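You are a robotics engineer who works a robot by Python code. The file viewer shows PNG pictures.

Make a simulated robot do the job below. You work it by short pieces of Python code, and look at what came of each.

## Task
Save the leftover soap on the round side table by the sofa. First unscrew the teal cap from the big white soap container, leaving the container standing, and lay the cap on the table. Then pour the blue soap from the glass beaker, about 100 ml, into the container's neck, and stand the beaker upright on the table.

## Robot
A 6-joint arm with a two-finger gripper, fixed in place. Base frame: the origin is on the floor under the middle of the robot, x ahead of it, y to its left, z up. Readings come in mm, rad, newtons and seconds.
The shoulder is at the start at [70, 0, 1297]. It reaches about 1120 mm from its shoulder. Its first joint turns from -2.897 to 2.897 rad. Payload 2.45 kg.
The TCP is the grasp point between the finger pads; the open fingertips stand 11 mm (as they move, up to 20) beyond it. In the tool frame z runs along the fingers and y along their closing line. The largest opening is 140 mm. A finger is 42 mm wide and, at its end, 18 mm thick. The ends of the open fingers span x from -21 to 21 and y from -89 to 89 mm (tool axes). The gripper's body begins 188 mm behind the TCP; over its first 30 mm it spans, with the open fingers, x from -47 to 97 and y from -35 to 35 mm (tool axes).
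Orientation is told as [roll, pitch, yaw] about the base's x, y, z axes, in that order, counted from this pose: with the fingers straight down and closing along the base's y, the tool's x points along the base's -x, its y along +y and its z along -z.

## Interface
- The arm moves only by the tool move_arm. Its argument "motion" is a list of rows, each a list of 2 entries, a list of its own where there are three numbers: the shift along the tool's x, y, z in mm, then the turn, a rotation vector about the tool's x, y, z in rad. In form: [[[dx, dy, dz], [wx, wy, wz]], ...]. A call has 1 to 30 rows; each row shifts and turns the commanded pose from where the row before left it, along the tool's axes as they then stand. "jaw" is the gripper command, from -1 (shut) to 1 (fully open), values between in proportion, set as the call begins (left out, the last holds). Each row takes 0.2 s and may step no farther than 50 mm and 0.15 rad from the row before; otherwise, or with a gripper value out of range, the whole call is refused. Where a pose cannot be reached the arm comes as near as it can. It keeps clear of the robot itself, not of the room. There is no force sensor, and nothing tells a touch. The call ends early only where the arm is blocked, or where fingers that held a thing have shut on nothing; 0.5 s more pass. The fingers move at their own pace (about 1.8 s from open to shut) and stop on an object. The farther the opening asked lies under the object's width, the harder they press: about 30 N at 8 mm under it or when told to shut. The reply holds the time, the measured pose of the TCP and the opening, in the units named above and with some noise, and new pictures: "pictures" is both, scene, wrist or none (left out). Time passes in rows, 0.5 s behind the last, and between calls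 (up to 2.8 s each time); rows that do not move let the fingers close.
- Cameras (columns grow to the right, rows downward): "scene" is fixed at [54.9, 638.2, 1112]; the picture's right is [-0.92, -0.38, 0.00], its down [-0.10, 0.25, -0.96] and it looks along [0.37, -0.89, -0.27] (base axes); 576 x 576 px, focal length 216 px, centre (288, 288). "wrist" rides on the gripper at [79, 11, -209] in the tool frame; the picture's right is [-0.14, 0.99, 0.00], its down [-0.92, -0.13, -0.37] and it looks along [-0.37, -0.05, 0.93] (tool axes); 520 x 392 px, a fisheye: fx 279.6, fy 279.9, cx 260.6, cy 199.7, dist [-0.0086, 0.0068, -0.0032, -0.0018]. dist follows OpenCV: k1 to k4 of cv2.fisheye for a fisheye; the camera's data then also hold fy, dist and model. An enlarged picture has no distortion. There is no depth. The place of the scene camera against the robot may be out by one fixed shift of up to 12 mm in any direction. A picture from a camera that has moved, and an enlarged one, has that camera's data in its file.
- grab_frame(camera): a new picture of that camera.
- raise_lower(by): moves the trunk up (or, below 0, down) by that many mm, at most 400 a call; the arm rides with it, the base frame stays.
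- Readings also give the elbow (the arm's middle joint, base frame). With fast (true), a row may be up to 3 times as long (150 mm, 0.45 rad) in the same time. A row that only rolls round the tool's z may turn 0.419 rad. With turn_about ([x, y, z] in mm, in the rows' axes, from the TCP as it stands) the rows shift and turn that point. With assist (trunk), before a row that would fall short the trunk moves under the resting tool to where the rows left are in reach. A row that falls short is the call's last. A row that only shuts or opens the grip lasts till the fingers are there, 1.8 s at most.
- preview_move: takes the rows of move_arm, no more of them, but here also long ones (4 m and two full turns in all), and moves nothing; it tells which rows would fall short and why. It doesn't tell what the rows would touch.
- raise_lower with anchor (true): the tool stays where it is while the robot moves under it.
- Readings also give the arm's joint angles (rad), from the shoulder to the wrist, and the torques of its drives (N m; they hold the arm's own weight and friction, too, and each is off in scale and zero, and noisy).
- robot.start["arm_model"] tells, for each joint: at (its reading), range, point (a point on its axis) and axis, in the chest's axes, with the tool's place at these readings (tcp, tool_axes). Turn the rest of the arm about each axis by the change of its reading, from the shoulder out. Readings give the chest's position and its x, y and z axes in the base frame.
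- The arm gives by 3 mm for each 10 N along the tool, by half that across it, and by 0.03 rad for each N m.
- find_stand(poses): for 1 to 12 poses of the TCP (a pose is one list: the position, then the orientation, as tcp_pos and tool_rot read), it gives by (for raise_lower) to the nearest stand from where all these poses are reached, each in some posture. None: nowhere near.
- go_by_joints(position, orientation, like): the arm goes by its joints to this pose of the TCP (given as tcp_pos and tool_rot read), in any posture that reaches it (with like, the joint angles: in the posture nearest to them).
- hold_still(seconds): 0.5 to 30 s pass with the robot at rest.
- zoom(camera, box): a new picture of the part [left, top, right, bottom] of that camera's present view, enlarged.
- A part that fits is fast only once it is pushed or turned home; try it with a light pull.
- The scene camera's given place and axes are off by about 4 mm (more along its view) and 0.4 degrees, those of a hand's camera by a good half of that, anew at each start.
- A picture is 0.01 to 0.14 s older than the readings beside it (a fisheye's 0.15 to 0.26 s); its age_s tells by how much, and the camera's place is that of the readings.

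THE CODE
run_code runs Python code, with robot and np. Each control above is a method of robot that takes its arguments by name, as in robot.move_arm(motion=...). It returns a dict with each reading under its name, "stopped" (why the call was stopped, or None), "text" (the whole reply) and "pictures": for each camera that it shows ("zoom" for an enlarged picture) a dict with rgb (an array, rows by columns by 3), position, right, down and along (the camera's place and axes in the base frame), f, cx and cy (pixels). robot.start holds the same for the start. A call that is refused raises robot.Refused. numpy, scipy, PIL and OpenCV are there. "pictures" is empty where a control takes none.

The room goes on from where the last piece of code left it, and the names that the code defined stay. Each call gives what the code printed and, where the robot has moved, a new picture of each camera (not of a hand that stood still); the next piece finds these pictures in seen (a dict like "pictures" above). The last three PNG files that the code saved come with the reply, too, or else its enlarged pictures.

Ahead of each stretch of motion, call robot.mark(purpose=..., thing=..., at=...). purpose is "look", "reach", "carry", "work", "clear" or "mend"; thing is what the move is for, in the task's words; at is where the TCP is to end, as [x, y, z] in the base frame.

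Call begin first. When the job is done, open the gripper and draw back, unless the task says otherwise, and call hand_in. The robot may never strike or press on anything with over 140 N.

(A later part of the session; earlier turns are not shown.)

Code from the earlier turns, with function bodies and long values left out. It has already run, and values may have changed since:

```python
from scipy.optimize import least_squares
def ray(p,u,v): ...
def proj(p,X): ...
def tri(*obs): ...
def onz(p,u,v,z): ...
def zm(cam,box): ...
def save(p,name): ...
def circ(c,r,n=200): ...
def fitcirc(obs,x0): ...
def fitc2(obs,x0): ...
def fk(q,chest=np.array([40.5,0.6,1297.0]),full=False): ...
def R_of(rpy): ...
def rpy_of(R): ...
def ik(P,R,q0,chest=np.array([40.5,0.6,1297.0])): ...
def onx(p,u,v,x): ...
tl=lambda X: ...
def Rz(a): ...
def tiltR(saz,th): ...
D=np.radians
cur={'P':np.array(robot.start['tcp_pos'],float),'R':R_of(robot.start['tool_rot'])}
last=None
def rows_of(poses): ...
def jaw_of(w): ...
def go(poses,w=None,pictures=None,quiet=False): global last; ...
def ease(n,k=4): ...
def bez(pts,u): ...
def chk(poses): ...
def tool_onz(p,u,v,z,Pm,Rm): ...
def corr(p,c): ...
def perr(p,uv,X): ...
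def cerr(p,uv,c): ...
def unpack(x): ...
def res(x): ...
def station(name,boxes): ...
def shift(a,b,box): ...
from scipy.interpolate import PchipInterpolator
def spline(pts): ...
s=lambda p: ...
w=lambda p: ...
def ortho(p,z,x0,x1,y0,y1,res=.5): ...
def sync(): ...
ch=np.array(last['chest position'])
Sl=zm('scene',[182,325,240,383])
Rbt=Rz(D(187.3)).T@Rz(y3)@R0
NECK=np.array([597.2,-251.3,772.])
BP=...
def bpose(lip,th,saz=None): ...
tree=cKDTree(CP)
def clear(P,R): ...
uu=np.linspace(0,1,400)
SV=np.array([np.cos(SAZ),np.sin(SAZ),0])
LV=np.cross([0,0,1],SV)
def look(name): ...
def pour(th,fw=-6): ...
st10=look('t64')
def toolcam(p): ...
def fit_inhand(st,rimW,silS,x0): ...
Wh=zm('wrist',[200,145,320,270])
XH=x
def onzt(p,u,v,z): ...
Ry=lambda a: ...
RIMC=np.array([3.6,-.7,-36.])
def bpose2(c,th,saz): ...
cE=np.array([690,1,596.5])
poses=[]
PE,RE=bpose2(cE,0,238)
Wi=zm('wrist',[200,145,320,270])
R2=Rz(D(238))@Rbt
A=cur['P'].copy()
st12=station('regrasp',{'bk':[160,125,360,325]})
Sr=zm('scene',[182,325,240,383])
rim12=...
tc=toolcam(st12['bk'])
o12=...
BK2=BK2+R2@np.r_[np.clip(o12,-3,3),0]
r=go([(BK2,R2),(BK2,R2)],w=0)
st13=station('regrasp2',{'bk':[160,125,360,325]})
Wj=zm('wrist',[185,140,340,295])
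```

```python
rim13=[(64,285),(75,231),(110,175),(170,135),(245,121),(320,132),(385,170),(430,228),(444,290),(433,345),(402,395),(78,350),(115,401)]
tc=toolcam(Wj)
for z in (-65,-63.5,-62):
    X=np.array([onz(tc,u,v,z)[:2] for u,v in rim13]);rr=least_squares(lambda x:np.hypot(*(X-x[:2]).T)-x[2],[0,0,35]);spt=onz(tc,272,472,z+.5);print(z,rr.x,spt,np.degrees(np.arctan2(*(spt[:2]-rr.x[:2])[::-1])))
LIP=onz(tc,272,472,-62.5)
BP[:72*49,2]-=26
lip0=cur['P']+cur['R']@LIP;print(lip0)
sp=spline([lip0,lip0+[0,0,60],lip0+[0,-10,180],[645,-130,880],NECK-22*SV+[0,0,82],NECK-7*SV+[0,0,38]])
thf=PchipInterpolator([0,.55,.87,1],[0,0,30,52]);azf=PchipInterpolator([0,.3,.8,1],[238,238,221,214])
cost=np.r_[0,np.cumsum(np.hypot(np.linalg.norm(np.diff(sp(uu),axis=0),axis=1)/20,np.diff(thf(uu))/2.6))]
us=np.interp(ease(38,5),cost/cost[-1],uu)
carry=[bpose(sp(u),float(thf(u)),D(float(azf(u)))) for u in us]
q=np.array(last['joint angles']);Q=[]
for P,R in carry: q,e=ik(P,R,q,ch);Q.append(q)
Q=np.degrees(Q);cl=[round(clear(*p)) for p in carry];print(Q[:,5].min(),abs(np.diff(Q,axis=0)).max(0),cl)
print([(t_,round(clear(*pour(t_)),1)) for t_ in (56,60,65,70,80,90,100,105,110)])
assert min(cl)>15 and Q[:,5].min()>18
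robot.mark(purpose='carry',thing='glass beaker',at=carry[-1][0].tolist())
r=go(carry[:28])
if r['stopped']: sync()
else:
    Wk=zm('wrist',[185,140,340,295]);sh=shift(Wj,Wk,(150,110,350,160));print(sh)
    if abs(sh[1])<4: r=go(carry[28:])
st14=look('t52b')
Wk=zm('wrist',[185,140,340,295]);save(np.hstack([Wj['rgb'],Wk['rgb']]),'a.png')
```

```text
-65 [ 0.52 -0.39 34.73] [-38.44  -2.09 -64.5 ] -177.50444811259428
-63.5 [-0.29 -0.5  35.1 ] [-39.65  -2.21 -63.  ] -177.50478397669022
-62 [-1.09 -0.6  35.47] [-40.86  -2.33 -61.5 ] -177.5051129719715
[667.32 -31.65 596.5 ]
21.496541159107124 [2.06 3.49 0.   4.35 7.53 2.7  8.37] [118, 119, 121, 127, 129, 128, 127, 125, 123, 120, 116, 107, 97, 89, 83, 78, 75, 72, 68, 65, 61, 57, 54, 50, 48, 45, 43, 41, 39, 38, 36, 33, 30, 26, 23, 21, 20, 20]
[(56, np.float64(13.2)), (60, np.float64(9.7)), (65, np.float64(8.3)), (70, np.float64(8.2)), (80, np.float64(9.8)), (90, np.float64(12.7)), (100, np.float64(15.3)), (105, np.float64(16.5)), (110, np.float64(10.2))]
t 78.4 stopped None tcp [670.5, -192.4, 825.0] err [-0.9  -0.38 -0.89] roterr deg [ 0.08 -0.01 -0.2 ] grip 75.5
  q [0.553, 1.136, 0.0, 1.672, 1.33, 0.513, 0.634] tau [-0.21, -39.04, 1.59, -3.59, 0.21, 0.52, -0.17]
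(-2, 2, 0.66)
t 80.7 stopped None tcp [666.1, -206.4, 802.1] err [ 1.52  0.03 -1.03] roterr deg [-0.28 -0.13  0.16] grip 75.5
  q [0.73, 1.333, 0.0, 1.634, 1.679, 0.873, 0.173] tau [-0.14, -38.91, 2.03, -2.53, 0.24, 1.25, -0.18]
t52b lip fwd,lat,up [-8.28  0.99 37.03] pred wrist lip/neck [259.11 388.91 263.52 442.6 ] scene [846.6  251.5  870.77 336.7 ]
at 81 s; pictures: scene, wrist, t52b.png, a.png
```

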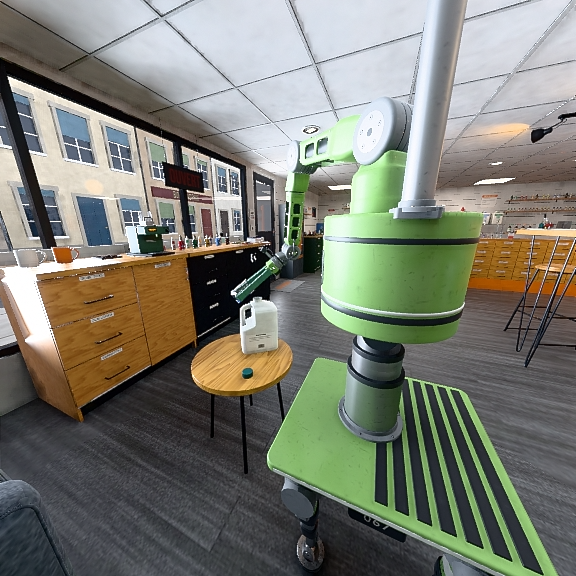

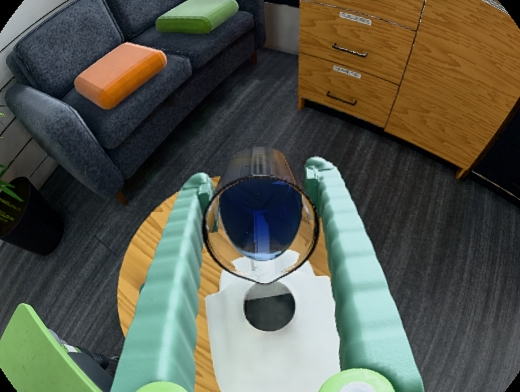

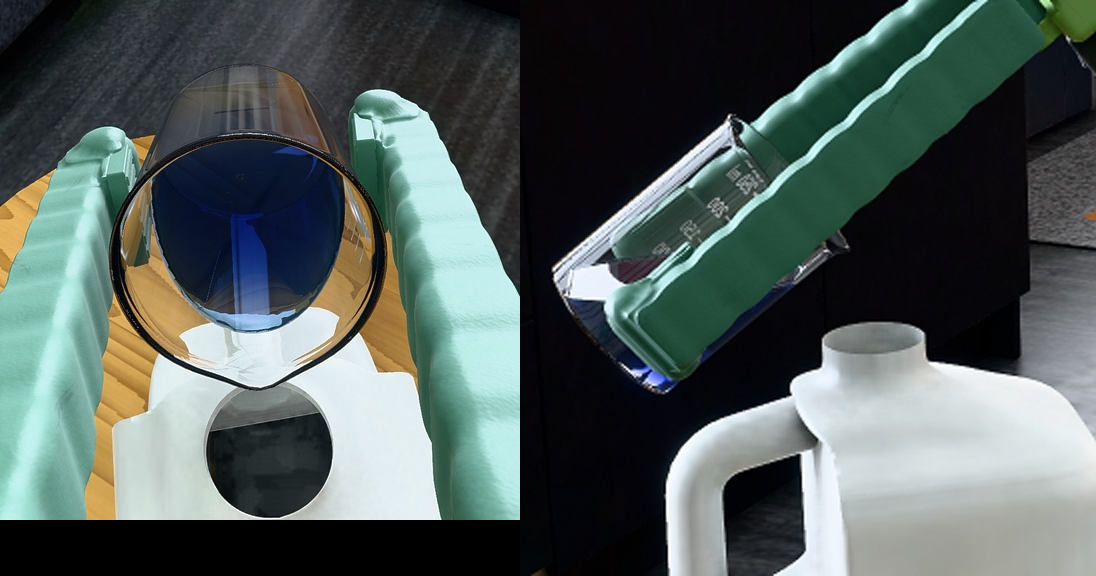

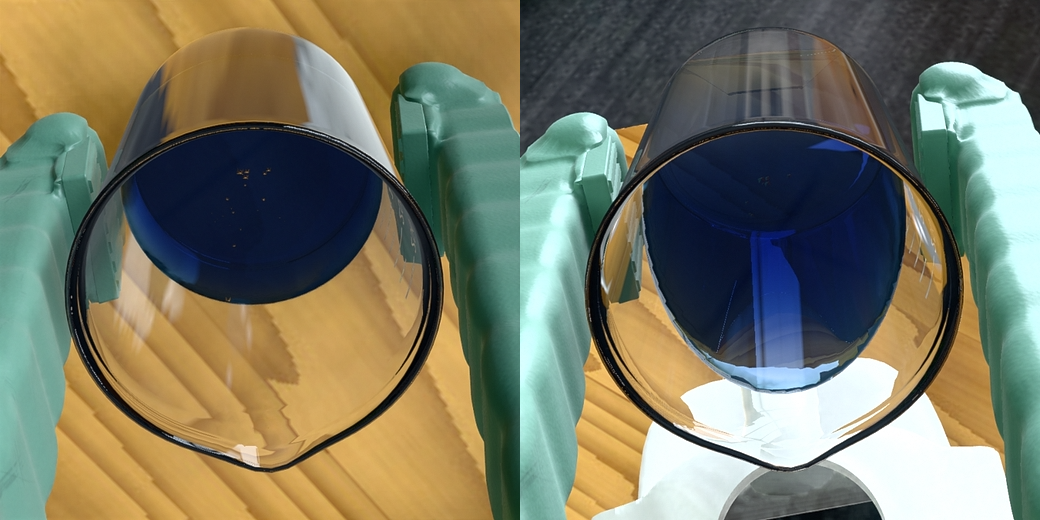

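```python
L=tri((w(st14['bk']),258,389),(s(st14['sc']),329,250));N=tri((w(st14['bk']),269,446),(s(st14['sc']),353,337.5))
d=L[0]-N[0];print(L,N,d@SV,d@LV,d[2])
def look(name):
    st=station(name,{'bk':[165,140,375,350]});st['sc']=zm('scene',[228,270,276,318])
    a=np.zeros((576,520,3),np.uint8);a[:520]=st['bk']['rgb']
    save(np.hstack([a,st['sc']['rgb']]),name+'.png')
    L=st['P']+st['R']@LIP;d=L-NECK
    print(name,'lip fwd,lat,up',np.array([d@SV,d@LV,d[2]]),'container shift',shift(st14['sc'],st['sc'],(130,410,330,560)))
    return st
robot.mark(purpose='work',thing='blue soap',at=pour(105)[0].tolist())
ths=[52.6,53.6,54.8,56,57.1,58,58.7,59.3,59.7]
r=go([pour(t_,np.interp(t_,[52,58],[-7,-4.5])) for t_ in ths])
st15=look('t60')
```

```text
(array([ 603.9, -247.6,  809.8]), [0.4, 0.4]) (array([ 597.3, -253.2,  771. ]), [0.0, 0.0]) -8.603128238299474 -0.9519372434012889 38.799999999999955
t 82.6 stopped None tcp [664.1, -207.6, 790.6] err [1.39 0.09 0.15] roterr deg [-0.42  0.35  0.1 ] grip 75.5
  q [0.777, 1.436, 0.0, 1.555, 1.681, 1.012, 0.127] tau [1.18, -34.27, 1.6, -1.1, -0.03, -0.13, -0.22]
t60 lip fwd,lat,up [-5.67  0.84 16.17] container shift (2, -1, 0.99)
at 83 s; pictures: scene, wrist, t60.png
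```

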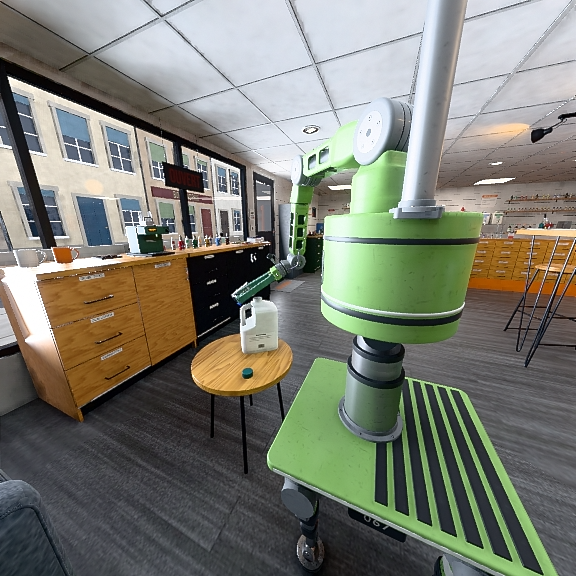

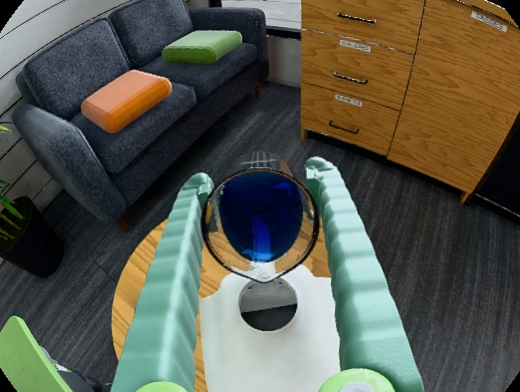

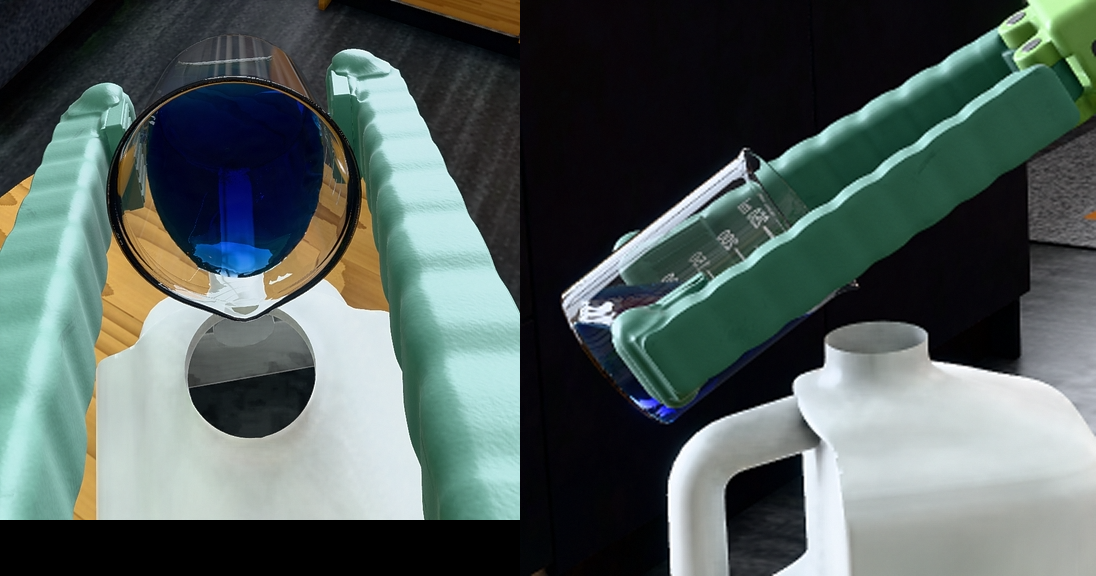

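```python
A=cur['P'].copy();RA=cur['R'].copy();E=A+[0,0,15]
robot.mark(purpose='mend',thing='glass beaker',at=E.tolist())
r=go([(A+(E-A)*u,RA) for u in (.15,.4,.75,1)])
st16=look('up')
Wl=zm('wrist',[185,140,340,295]);save(Wl,'a.png')
Ss=zm('scene',[229,274,263,308]);save(Ss,'b.png')
```

```text
t 84.2 stopped None tcp [662.4, -206.3, 805.4] err [-0.31  1.39 -0.05] roterr deg [-0.01 -0.06 -0.09] grip 75.5
  q [0.782, 1.407, 0.0, 1.588, 1.681, 1.019, 0.126] tau [0.21, -37.47, 2.02, -2.48, 0.15, 1.56, -0.16]
up lip fwd,lat,up [-5.02 -1.44 30.24] container shift (0, 0, 1.0)
at 85 s; pictures: scene, wrist, up.png, a.png, b.png
```

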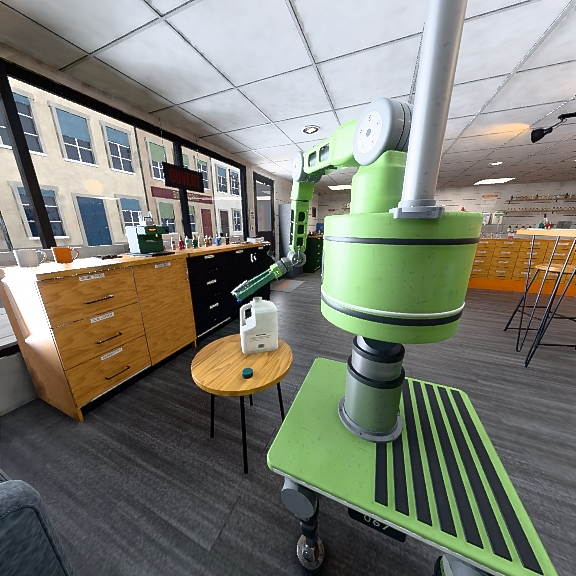

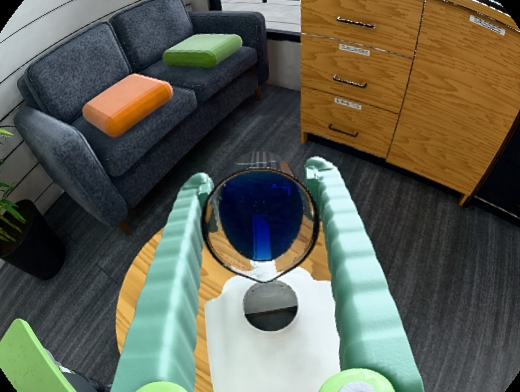

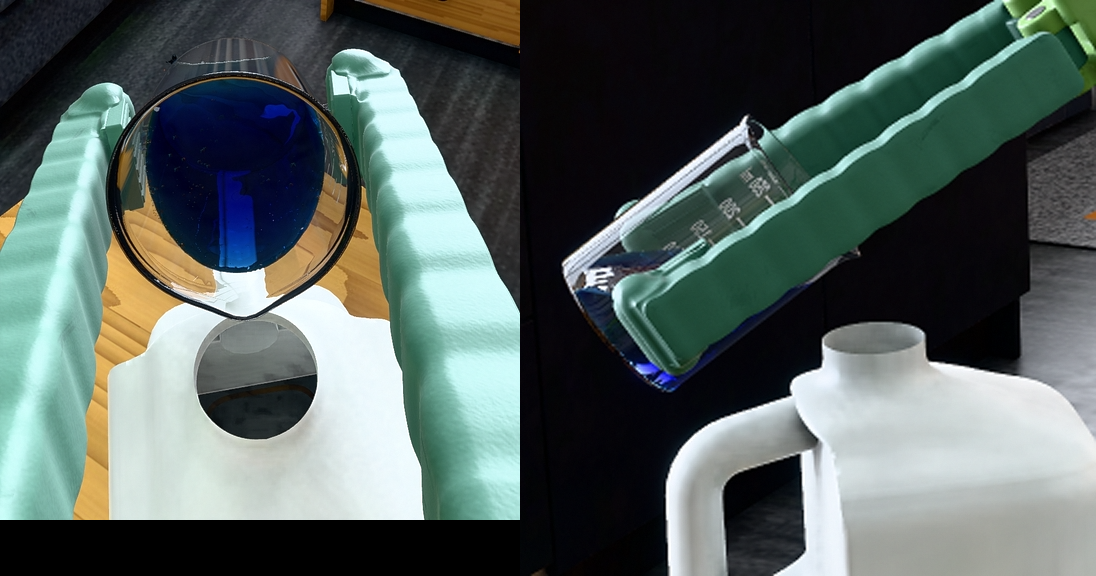

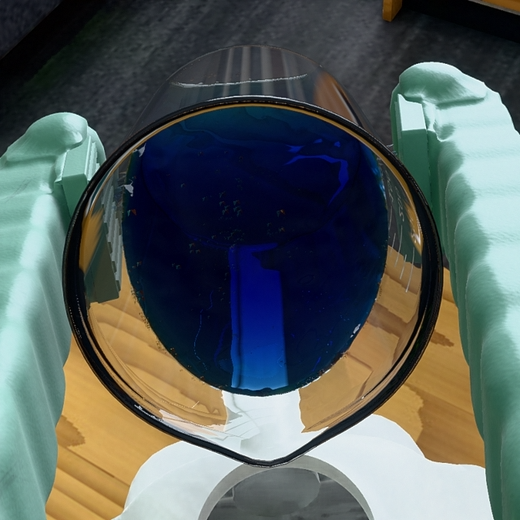

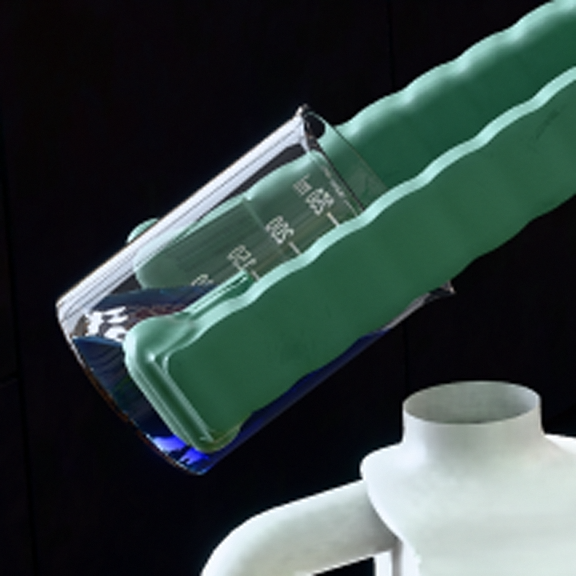

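```python
rimL=[(62,275),(72,218),(105,157),(165,112),(245,95),(320,107),(385,148),(430,212),(444,275),(433,333),(402,385),(78,342),(115,393)]
x,e=fit_inhand(dict(st16,bk=Wl,sc=Ss),rimL,[(63,297),(285,124),(215,465),(385,334)],[3,0,-62,0,-.1,34.5,0])
print(x,np.degrees(x[3:5]),e)
LEAN=-x[4];PIV=np.array([0,0,-24.4]);LIP0=LIP.copy()
LIPn=PIV+Ry(-LEAN)@(LIP0-PIV);print(LIPn,proj(toolcam(Wl),LIPn))
L=tri((w(st16['bk']),247,320),(s(st16['sc']),340,254));N=tri((w(st16['bk']),256,370),(s(st16['sc']),353,337.5))
d=L[0]-N[0];print(L,N,d@SV,d@LV,d[2])
for st in (st15,st16):
    d=st['P']+st['R']@LIPn-NECK;print(d@SV,d@LV,d[2])
d=cur['P']+cur['R']@LIPn-NECK;print('cmd',d@SV,d@LV,d[2])
for st,c,lean,shf in ((st15,x[:3],LEAN-.01,(1.3,.3)),(st10,XH[:3],D(17.2),(10.5,1.7))):
    p0=st['P']+st['R']@(c+Ry(-lean)@[-35.3,0,0])-NECK;a=st['R']@Ry(-lean)@[0,0,1]
    print('wall top',p0@SV-shf[0],p0[2]-shf[1],[(xq,round(p0[2]-shf[1]+a[2]/(a@SV)*(xq+shf[0]-p0@SV),1)) for xq in (-15,-22,-30,-50,-73)])
```

```text
[  2.37  -0.7  -61.09  -0.04  -0.12  34.27   0.79] [-2.22 -6.61] [ 0.14 -0.2   0.12  0.14 -0.13  0.01 -0.11  0.02  0.26  0.05 -0.15  0.13 -0.14 -0.03 -0.01 -0.02  0.07  0.26]
[-35.4   -2.25 -66.86] [[269.52 467.5 ]]
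(array([ 599.3, -248.9,  808.2]), [0.2, 0.2]) (array([ 596.6, -251.5,  771.7]), [0.4, 0.4]) -3.6923029949224944 -0.6456768492721261 36.5
-4.309481739640024 0.6166198631906602 22.396686241680186
-3.5955224743452985 -1.653142335599083 36.45187266654875
cmd -3.08188944731952 -0.20558055540596243 36.56194584716934
wall top -8.779281970082385 23.391600918566336 [(-15, np.float64(18.7)), (-22, np.float64(13.5)), (-30, np.float64(7.5)), (-50, np.float64(-7.5)), (-73, np.float64(-24.7))]
wall top -14.298332176293078 21.95862000095342 [(-15, np.float64(21.3)), (-22, np.float64(14.8)), (-30, np.float64(7.3)), (-50, np.float64(-11.4)), (-73, np.float64(-32.9))]
at 85 s; pictures: none, as the robot has not moved
```

```python
LIP=LIPn.copy();LD=np.degrees(LEAN)
hf=PchipInterpolator([53.1,56,60,65,70,80,90,110],[36.5,32,28,25.5,24,22.5,22,22])
def pour(th,fw=-5.5): return bpose(NECK+fw*SV+.7*LV+[0,0,float(hf(th))],th+LD)
chk([pour(t_) for t_ in (60,70,80,90,97,102,105)])
robot.mark(purpose='work',thing='blue soap',at=pour(102)[0].tolist())
ths=[53.6,54.4,55.3,56.2,57,57.7,58.3,58.8]+list(np.arange(59.2,62.5,.35))
r=go([pour(t_,np.interp(t_,[53,57],[-3,-5.5])) for t_ in ths]);TH=ths[-1]
st17=look('p62')
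```

```text
n 7 max step 12.76007172226388 0.1745329251994331
every row is in reach
t 92.0 stopped None tcp [663.1, -207.1, 806.5] err [-1.72  0.26 -1.24] roterr deg [-0.21  0.06 -0.32] grip 75.5
  q [0.82, 1.513, 0.0, 1.494, 1.681, 1.183, 0.098] tau [0.47, -37.75, 1.9, -2.4, 0.23, 1.67, -0.22]
p62 lip fwd,lat,up [-4.19 -0.88 25.61] container shift (0, 0, 0.99)
at 92 s; pictures: scene, wrist, p62.png
```

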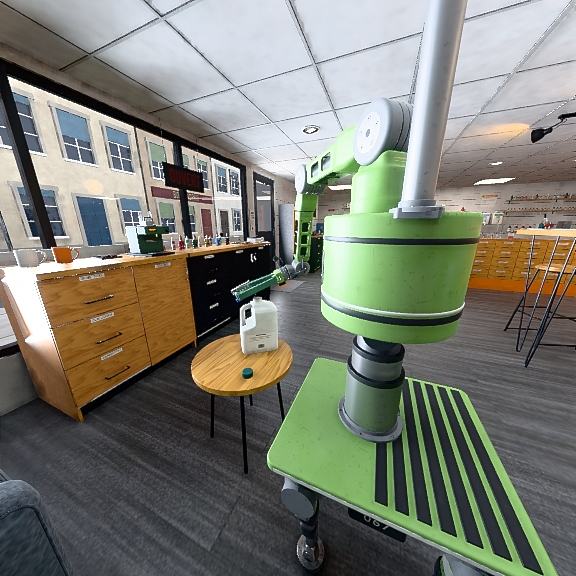

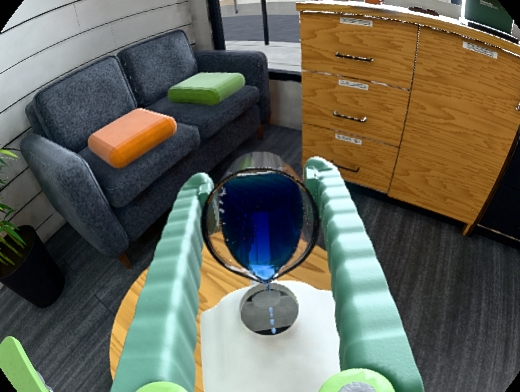

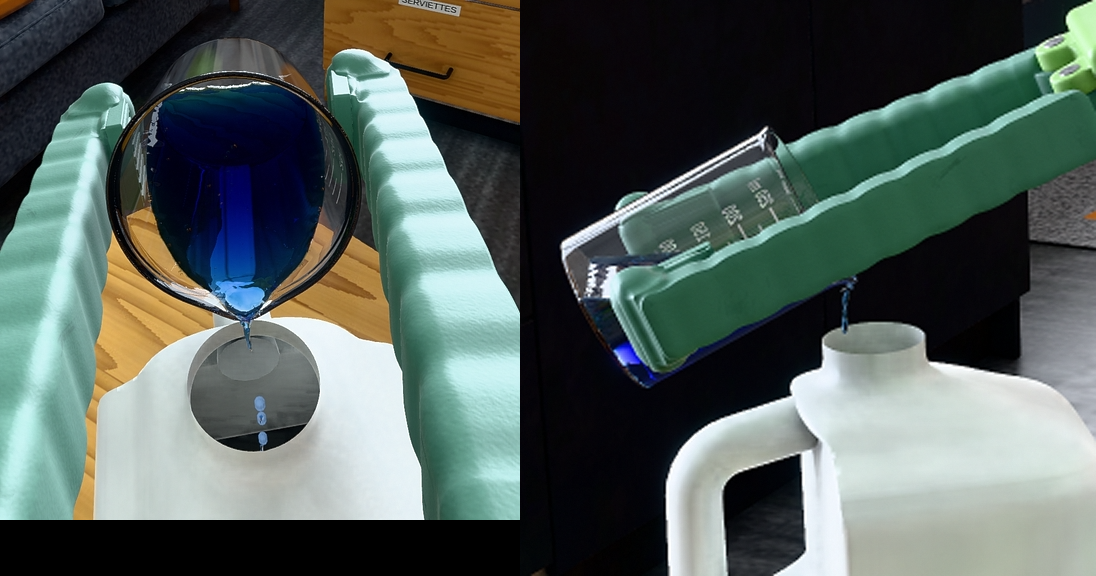

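```python
hf=PchipInterpolator([62.3,63.3,65,70,80,90,110],[26.7,29,28.3,26,23.5,22,22])
ths=list(np.arange(62.6,67.1,.4))
r=go([pour(t_,np.interp(t_,[62.3,63.6],[-5.5,.5])) for t_ in ths]);TH=ths[-1]
st18=look('p67')
```

```text
t 97.9 stopped None tcp [658.1, -210.6, 814.3] err [-0.93  0.66 -0.2 ] roterr deg [-0.39  0.06 -0.09] grip 75.5
  q [0.85, 1.55, 0.0, 1.457, 1.662, 1.265, 0.091] tau [0.41, -37.32, 1.79, -2.23, 0.15, 1.7, -0.19]
p67 lip fwd,lat,up [ 0.97 -0.41 27.48] container shift (0, 0, 0.99)
at 98 s; pictures: scene, wrist, p67.png
```

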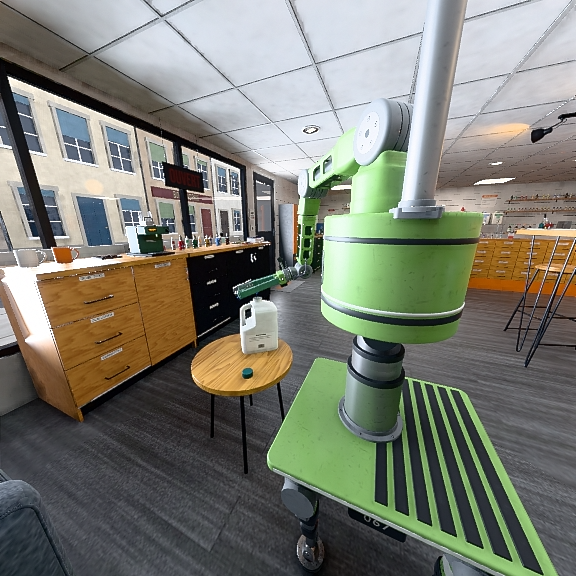

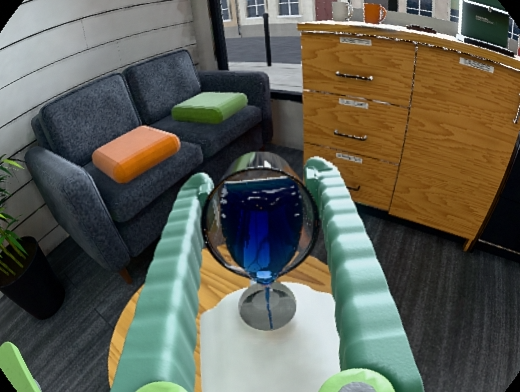

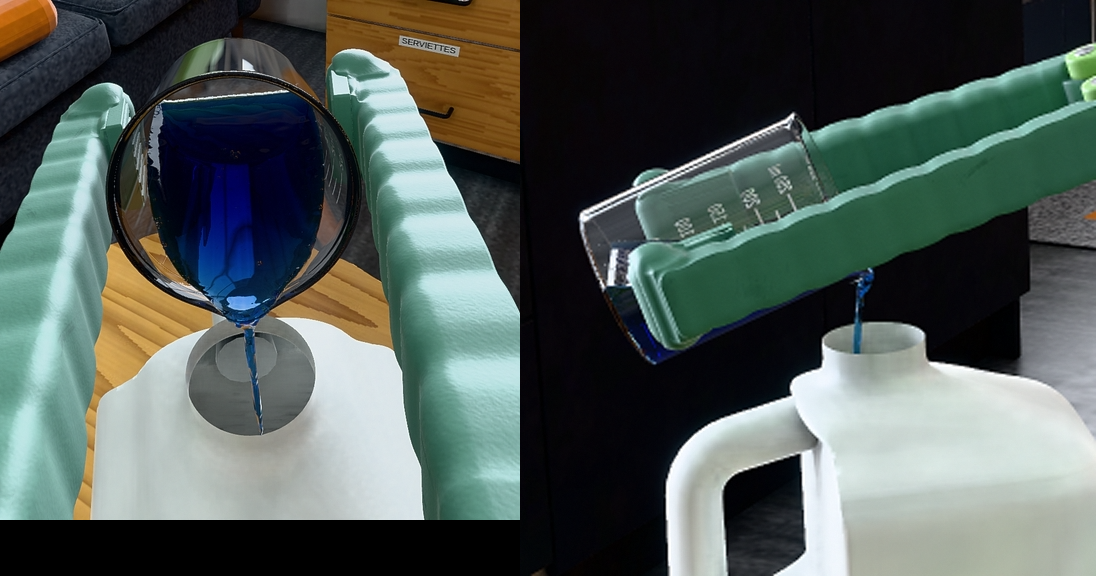

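```python
hf=PchipInterpolator([67,70,80,90,110],[27.5,26.8,24,22.5,22])
ths=list(np.linspace(TH,80,29)[1:])
r=go([pour(t_,np.interp(t_,[67,69],[.5,3])) for t_ in ths]);TH=ths[-1]
st19=look('p80')
```

```text
t 106.9 stopped None tcp [652.1, -213.5, 825.9] err [-0.46  2.13 -1.55] roterr deg [-0.32  0.12 -0.18] grip 75.5
  q [0.89, 1.695, 0.0, 1.295, 1.649, 1.492, 0.105] tau [0.7, -37.43, 2.03, -2.53, 0.15, 1.59, -0.14]
p80 lip fwd,lat,up [ 2.34 -1.43 22.78] container shift (0, 0, 0.99)
at 107 s; pictures: scene, wrist, p80.png
```

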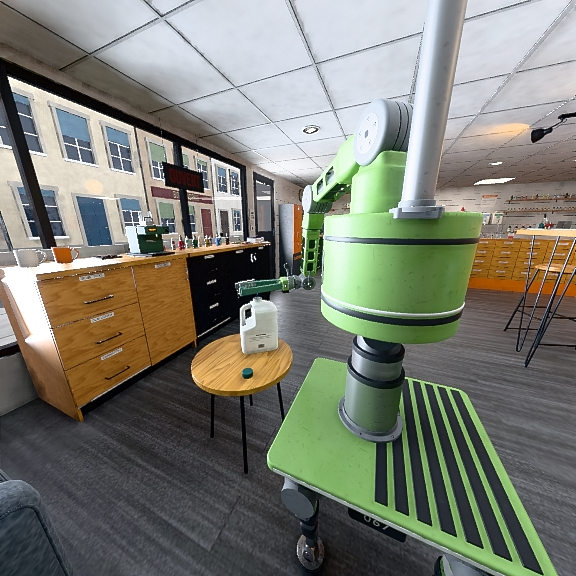

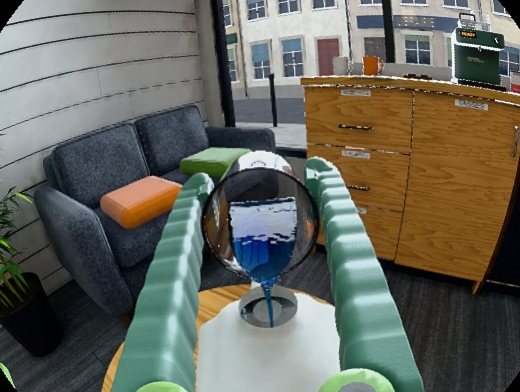

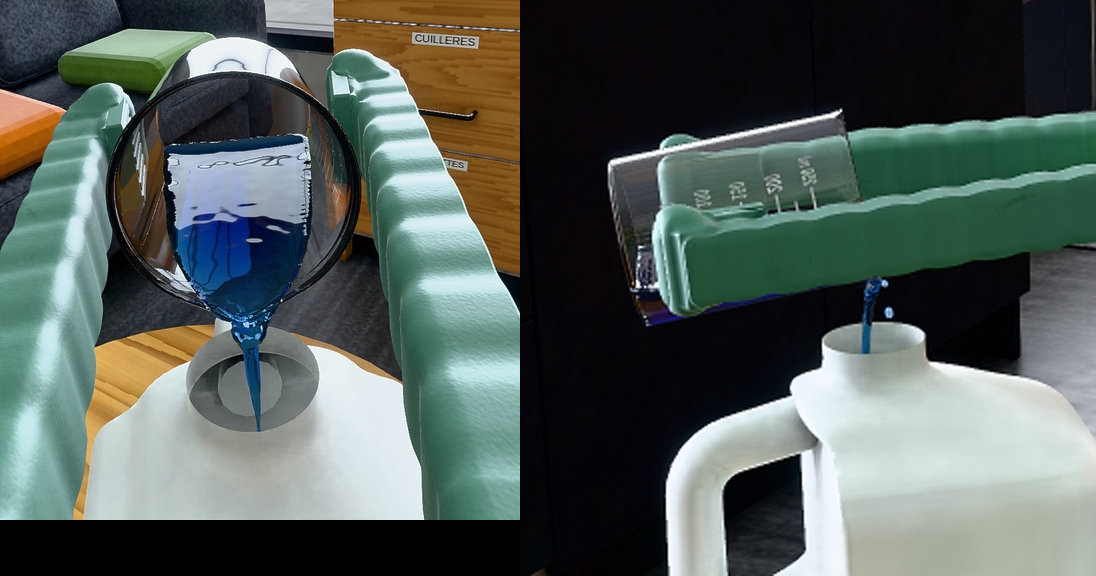

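```python
hf=PchipInterpolator([80,90,110],[24,23.5,24])
ths=list(np.linspace(TH,96,27)[1:])
r=go([pour(t_,np.interp(t_,[80,96],[3,0.5])) for t_ in ths]);TH=ths[-1]
st20=look('p96')
save(zm('scene',[228,265,308,345]),'a.png')
print([(t_,round(clear(*pour(t_,0)),1)) for t_ in (96,100,103,105)])
```

```text
t 115.6 stopped None tcp [642.9, -218.5, 843.1] err [-2.33  2.07 -1.62] roterr deg [-0.38  0.07  0.02] grip 75.5
  q [0.895, 1.897, 0.0, 1.023, 1.698, 1.763, 0.176] tau [-0.4, -36.86, 1.83, -2.77, 0.38, 1.43, -0.14]
p96 lip fwd,lat,up [ 1.51 -2.06 22.16] container shift (0, 0, 0.99)
[(96, np.float64(27.6)), (100, np.float64(24.7)), (103, np.float64(18.6)), (105, np.float64(14.6))]
at 116 s; pictures: scene, wrist, p96.png, a.png
```

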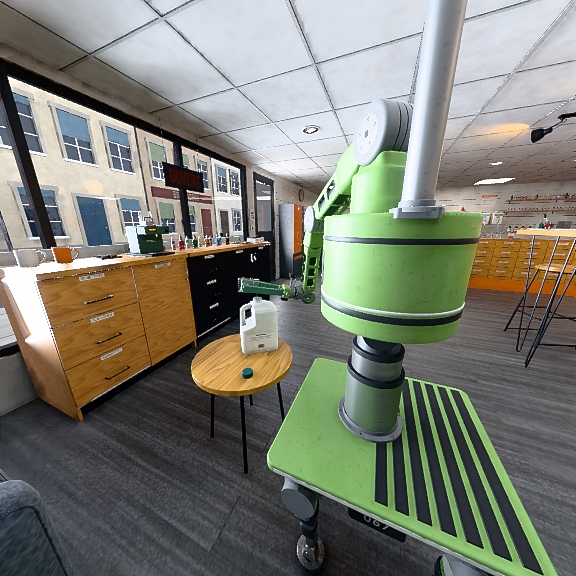

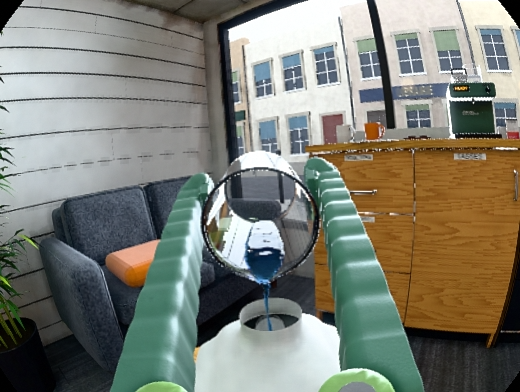

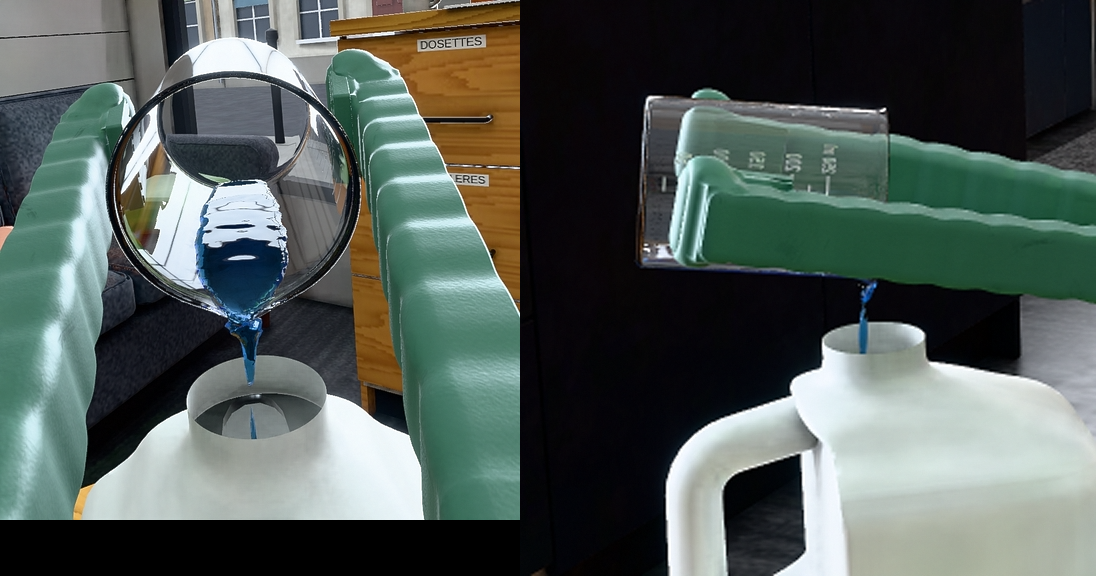

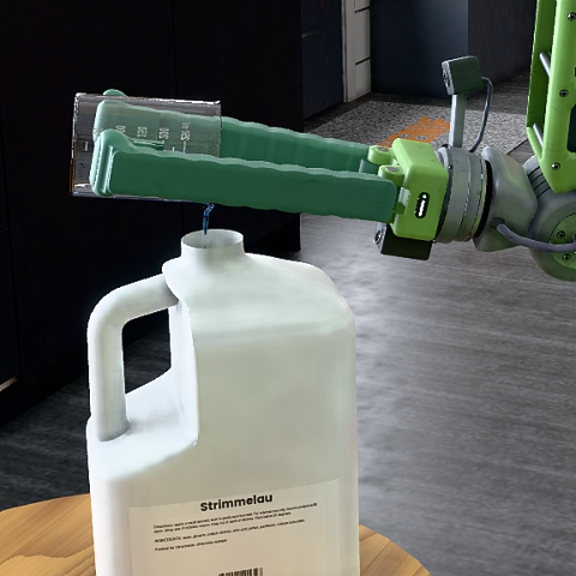

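```python
hf=PchipInterpolator([80,90,96,105],[24,23.5,23.6,28])
ths=list(np.linspace(TH,104,11)[1:])
r=go([pour(t_,np.interp(t_,[96,104],[.5,2.5])) for t_ in ths]);TH=ths[-1]
last=robot.hold_still(seconds=5)
st21=look('p104')
save(zm('scene',[228,265,308,345]),'a.png')
```

```text
t 121.7 stopped None tcp [637.3, -224.3, 855.9] err [-0.13  1.53 -0.08] roterr deg [-0.02  0.15 -0.38] grip 75.5
  q [0.888, 1.997, 0.0, 0.874, 1.759, 1.888, 0.243] tau [-0.14, -33.96, 1.89, -3.36, 0.36, 1.35, -0.17]
p104 lip fwd,lat,up [ 1.77 -1.11 27.29] container shift (0, 0, 0.99)
at 127 s; pictures: scene, wrist, p104.png, a.png
```

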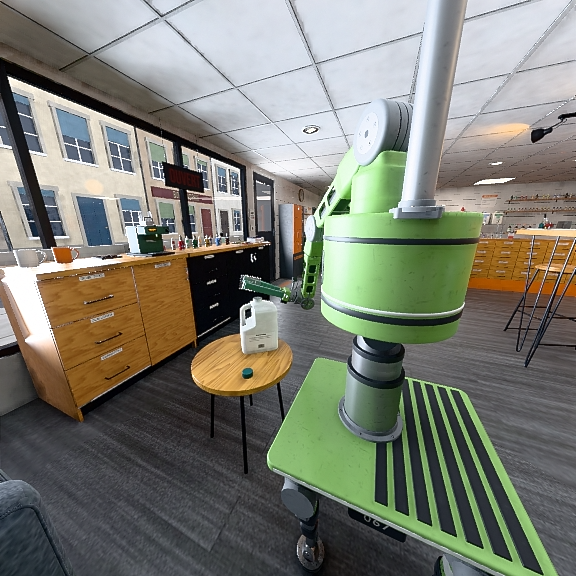

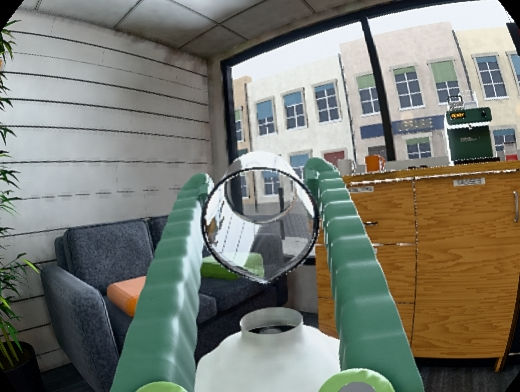

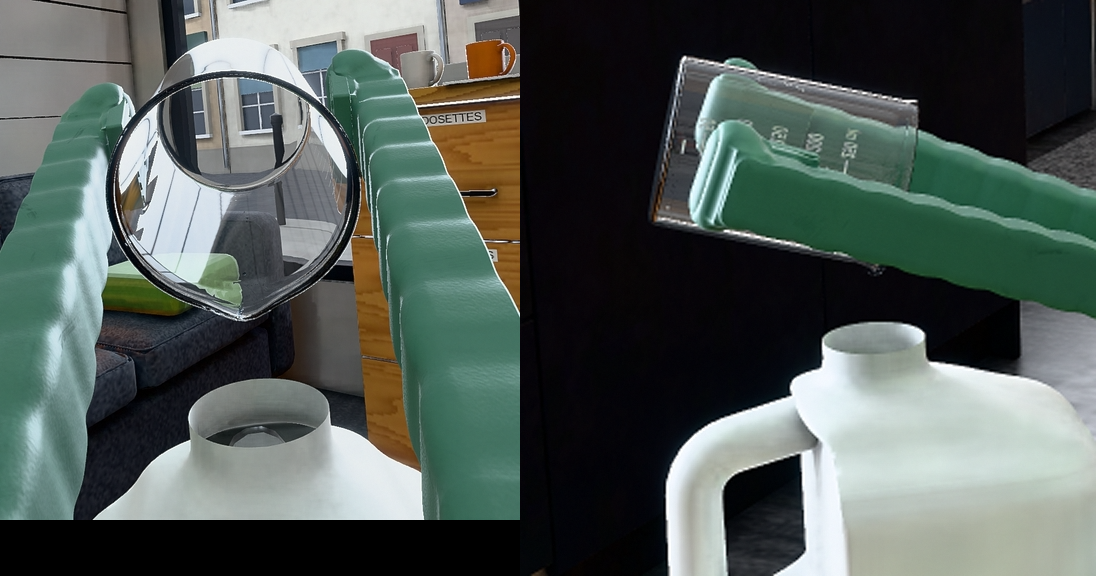

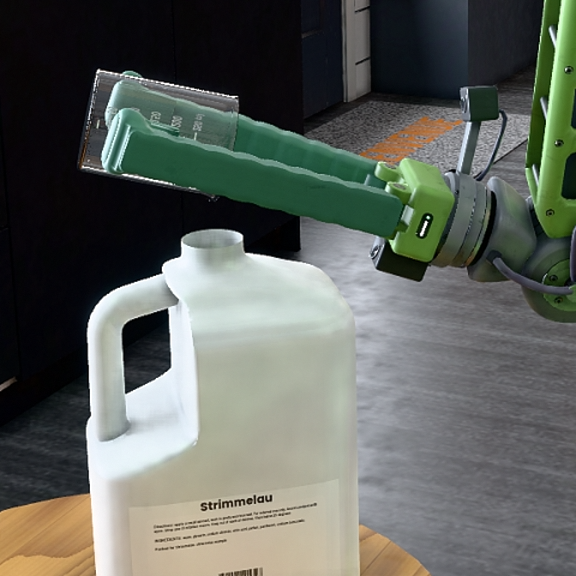

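```python
RIMC=PIV+Ry(-LEAN)@(np.array([-.7,-.6,-62.5])-PIV)
AZE=226
RE=Rz(D(AZE))@Rbt@Ry(LEAN);PE=np.array([690,1,596.3])-RE@RIMC;lipE=PE+RE@LIP
lipS=cur['P']+cur['R']@LIP
keys=np.array([np.r_[lipS,104,214],np.r_[NECK+[0,0,34],80,214],np.r_[NECK-8*SV+[0,0,58],55,215],np.r_[NECK-28*SV+[0,8,98],30,222],[648,-125,890,6,AZE],np.r_[lipE[:2]+[0,-12],790,0,AZE],np.r_[lipE[:2],680,0,AZE],np.r_[lipE+[0,0,10],0,AZE]])
c=np.r_[0,np.cumsum(np.hypot(np.linalg.norm(np.diff(keys[:,:3],axis=0),axis=1)/28,np.diff(keys[:,3])/[5,5,4.5,3.3,3,3,3]))];print(c)
kf=PchipInterpolator(c/c[-1],keys)
back=[]
for u in ease(40,4):
    k=kf(u);back.append(bpose(k[:3],k[3]+LD,D(k[4])))
q=np.array(last['joint angles']);Q=[]
for P,R in back: q,e=ik(P,R,q,ch);Q.append(q)
BP3=np.r_[(BP[:72*49]-PIV)@Ry(-LEAN).T+PIV,BP[72*49:]]
Q=np.degrees(Q);cl=[round(tree.query(P+BP3@R.T)[0].min()) for P,R in back];print(Q[:,5].min(),abs(np.diff(Q,axis=0)).max(0),cl)
assert min(cl[4:])>24 and Q[:,5].min()>18
robot.mark(purpose='carry',thing='glass beaker',at=PE.tolist())
r=go(back[:20])
if not r['stopped']: r=go(back[20:])
if r['stopped']: sync()
Wm=zm('wrist',[185,140,340,295]);save(np.hstack([Wl['rgb'],Wm['rgb']]),'a.png')
St=zm('scene',[182,325,240,383]); save(np.hstack([Sl['rgb'],St['rgb']]),'b.png')
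print(np.array(last['tcp_pos'])+R_of(last['tool_rot'])@RIMC)
```

```text
[ 0.    4.81  9.89 15.7  23.93 29.07 33.02 35.65]
18.488313898411377 [2.54 4.04 0.   5.61 6.8  4.9  8.44] [23, 28, 35, 35, 35, 34, 34, 36, 37, 40, 42, 42, 42, 44, 46, 48, 50, 52, 53, 55, 58, 61, 66, 71, 77, 83, 87, 91, 96, 103, 113, 119, 123, 126, 128, 116, 104, 96, 93, 92]
t 131.1 stopped None tcp [673.8, -166.2, 834.8] err [-0.11  1.12 -1.75] roterr deg [-0.45  0.33 -0.22] grip 75.5
  q [0.504, 1.108, 0.0, 1.676, 1.216, 0.506, 0.709] tau [0.36, -37.69, 1.6, -3.95, 0.24, 0.42, -0.23]
t 135.5 stopped None tcp [692.2, 3.5, 541.5] err [-0.82  0.49 -2.47] roterr deg [-0.07 -0.23 -0.35] grip 75.5
  q [0.038, 1.765, 0.0, 0.946, 0.237, 0.361, 2.044] tau [-0.09, -39.73, 2.0, -4.13, 0.11, -0.51, -0.18]
[688.93   1.58 603.82]
at 136 s; pictures: scene, wrist, a.png, b.png
```

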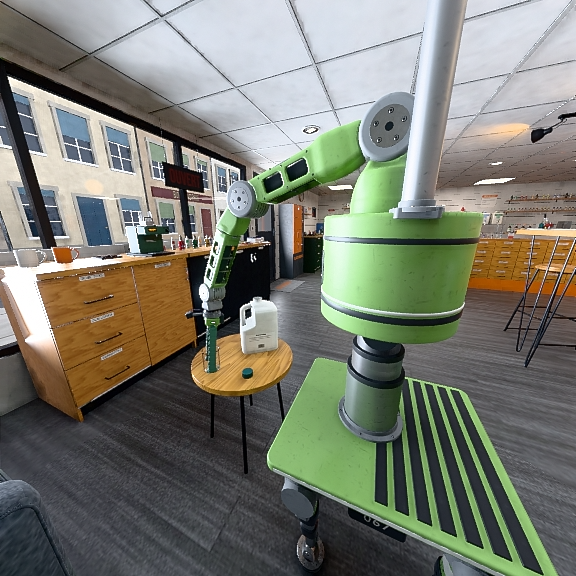

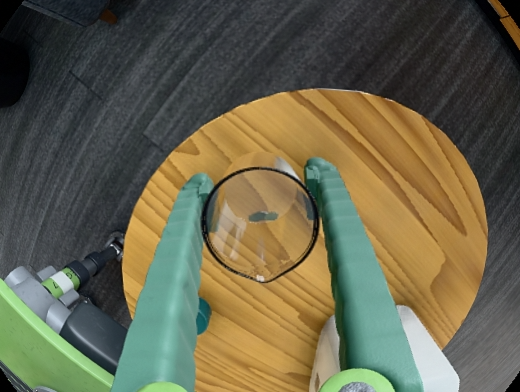

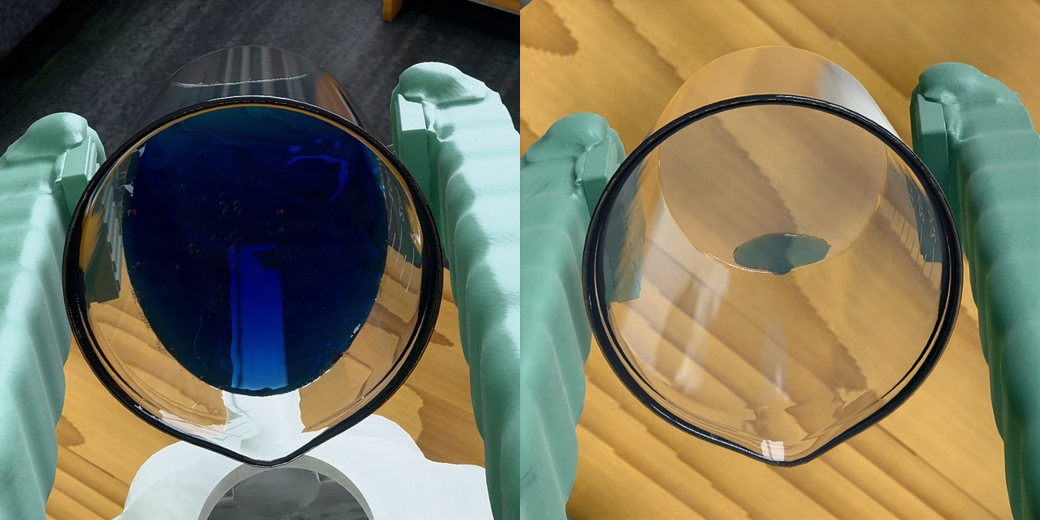

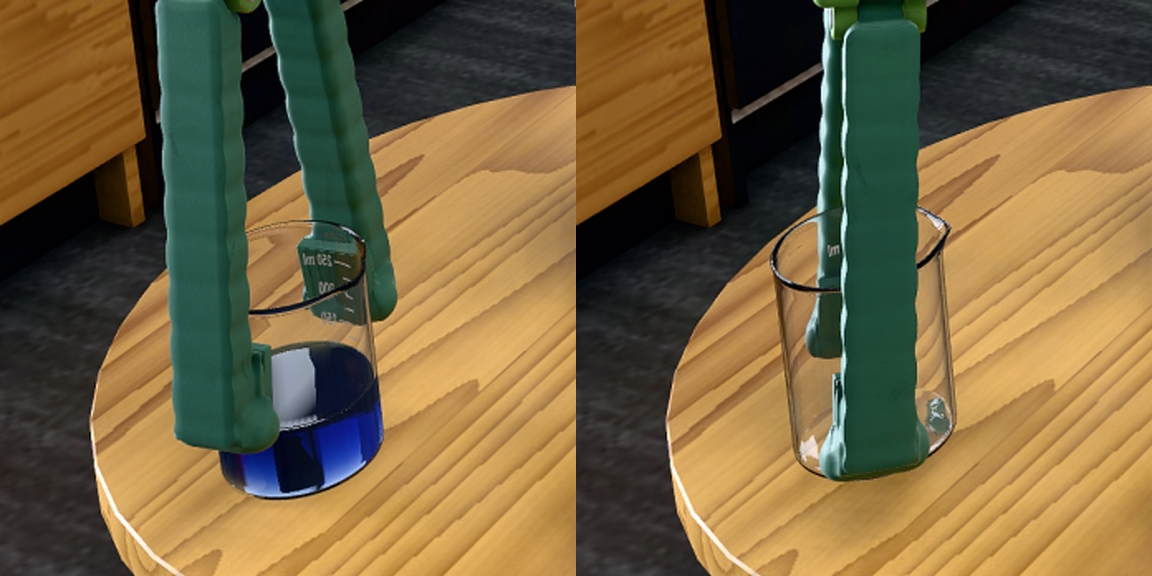

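```python
r=go([(PE+[0,0,d],RE) for d in (7,3.5,1.2,0)])
print(np.array(last['tcp_pos'])+R_of(last['tool_rot'])@RIMC)
UP=PE+[0,0,200]
robot.mark(purpose='clear',thing='glass beaker',at=UP.tolist())
r=go([(PE,RE)],w=112)
r=go([(PE+(UP-PE)*u,RE) for u in ease(10,3)],w=140)
save(zm('scene',[180,280,300,400]),'a.png')
save(zm('wrist',[130,60,430,360]),'b.png')
save(zm('scene',[150,360,310,520]),'c.png')
```

```text
t 137.2 stopped None tcp [691.6, 2.7, 532.8] err [-1.17 -0.53 -1.16] roterr deg [-0.17 -0.07 -0.27] grip 75.5
  q [0.04, 1.796, 0.0, 0.899, 0.232, 0.382, 2.049] tau [-0.41, -35.54, 1.9, -3.26, 0.04, -0.3, -0.12]
[688.74   0.67 595.14]
t 138.1 stopped None tcp [691.5, 2.5, 531.4] err [-1.27 -0.73 -2.56] roterr deg [-0.17 -0.07 -0.39] grip 112.2
  q [0.04, 1.799, 0.0, 0.895, 0.23, 0.38, 2.051] tau [0.4, -38.5, 1.98, -4.08, 0.13, -0.48, -0.18]
t 140.5 stopped None tcp [693.2, 4.9, 731.8] err [ 0.43  1.67 -2.16] roterr deg [-0.29 -0.2  -0.47] grip 140.1
  q [0.037, 1.292, 0.0, 1.45, 0.262, 0.332, 2.021] tau [0.39, -38.77, 1.8, -3.88, -0.06, -0.34, -0.15]
at 140 s; pictures: scene, wrist, a.png, b.png, c.png
```

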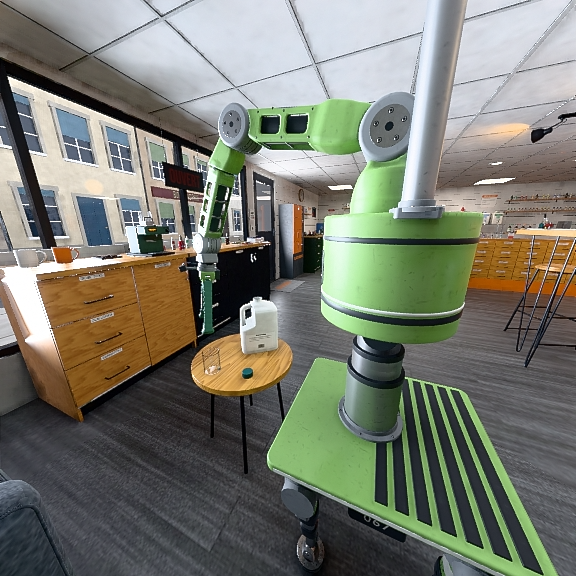

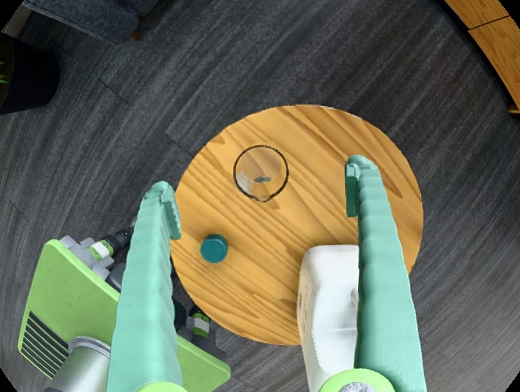

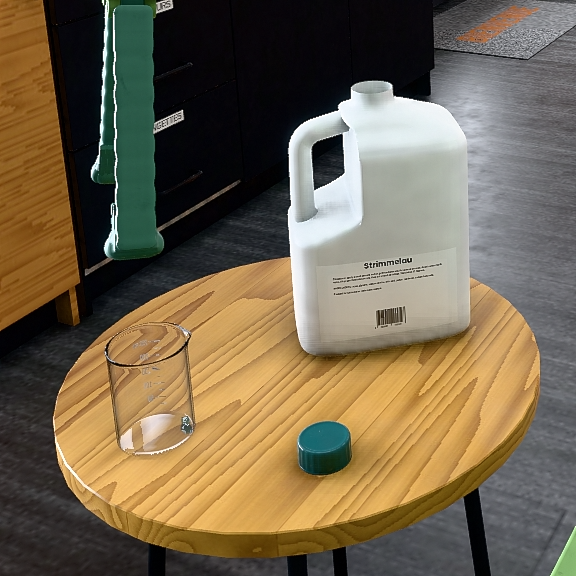

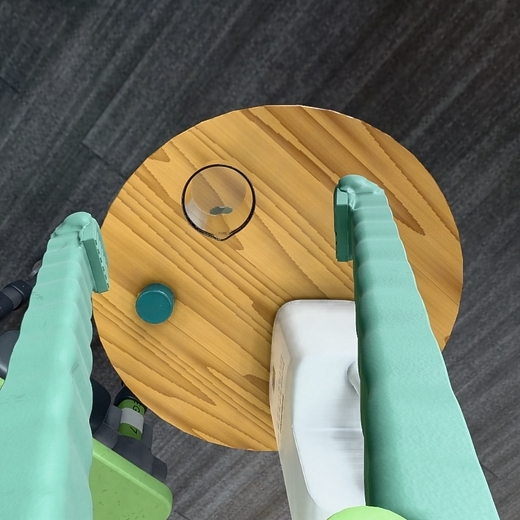

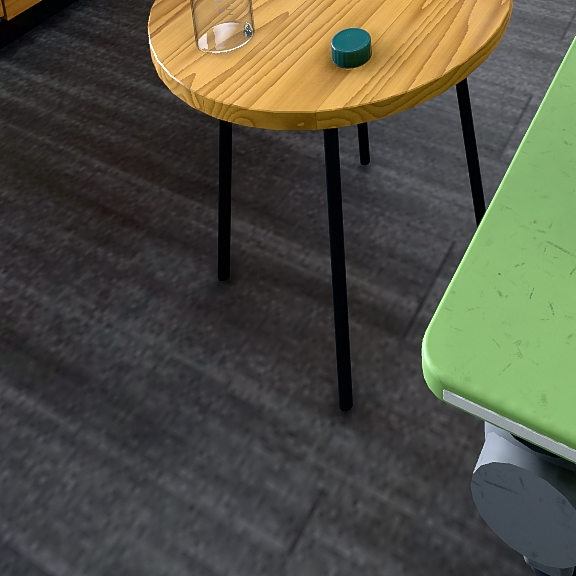

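Request:
hand_in()

```text
Handed in.
```

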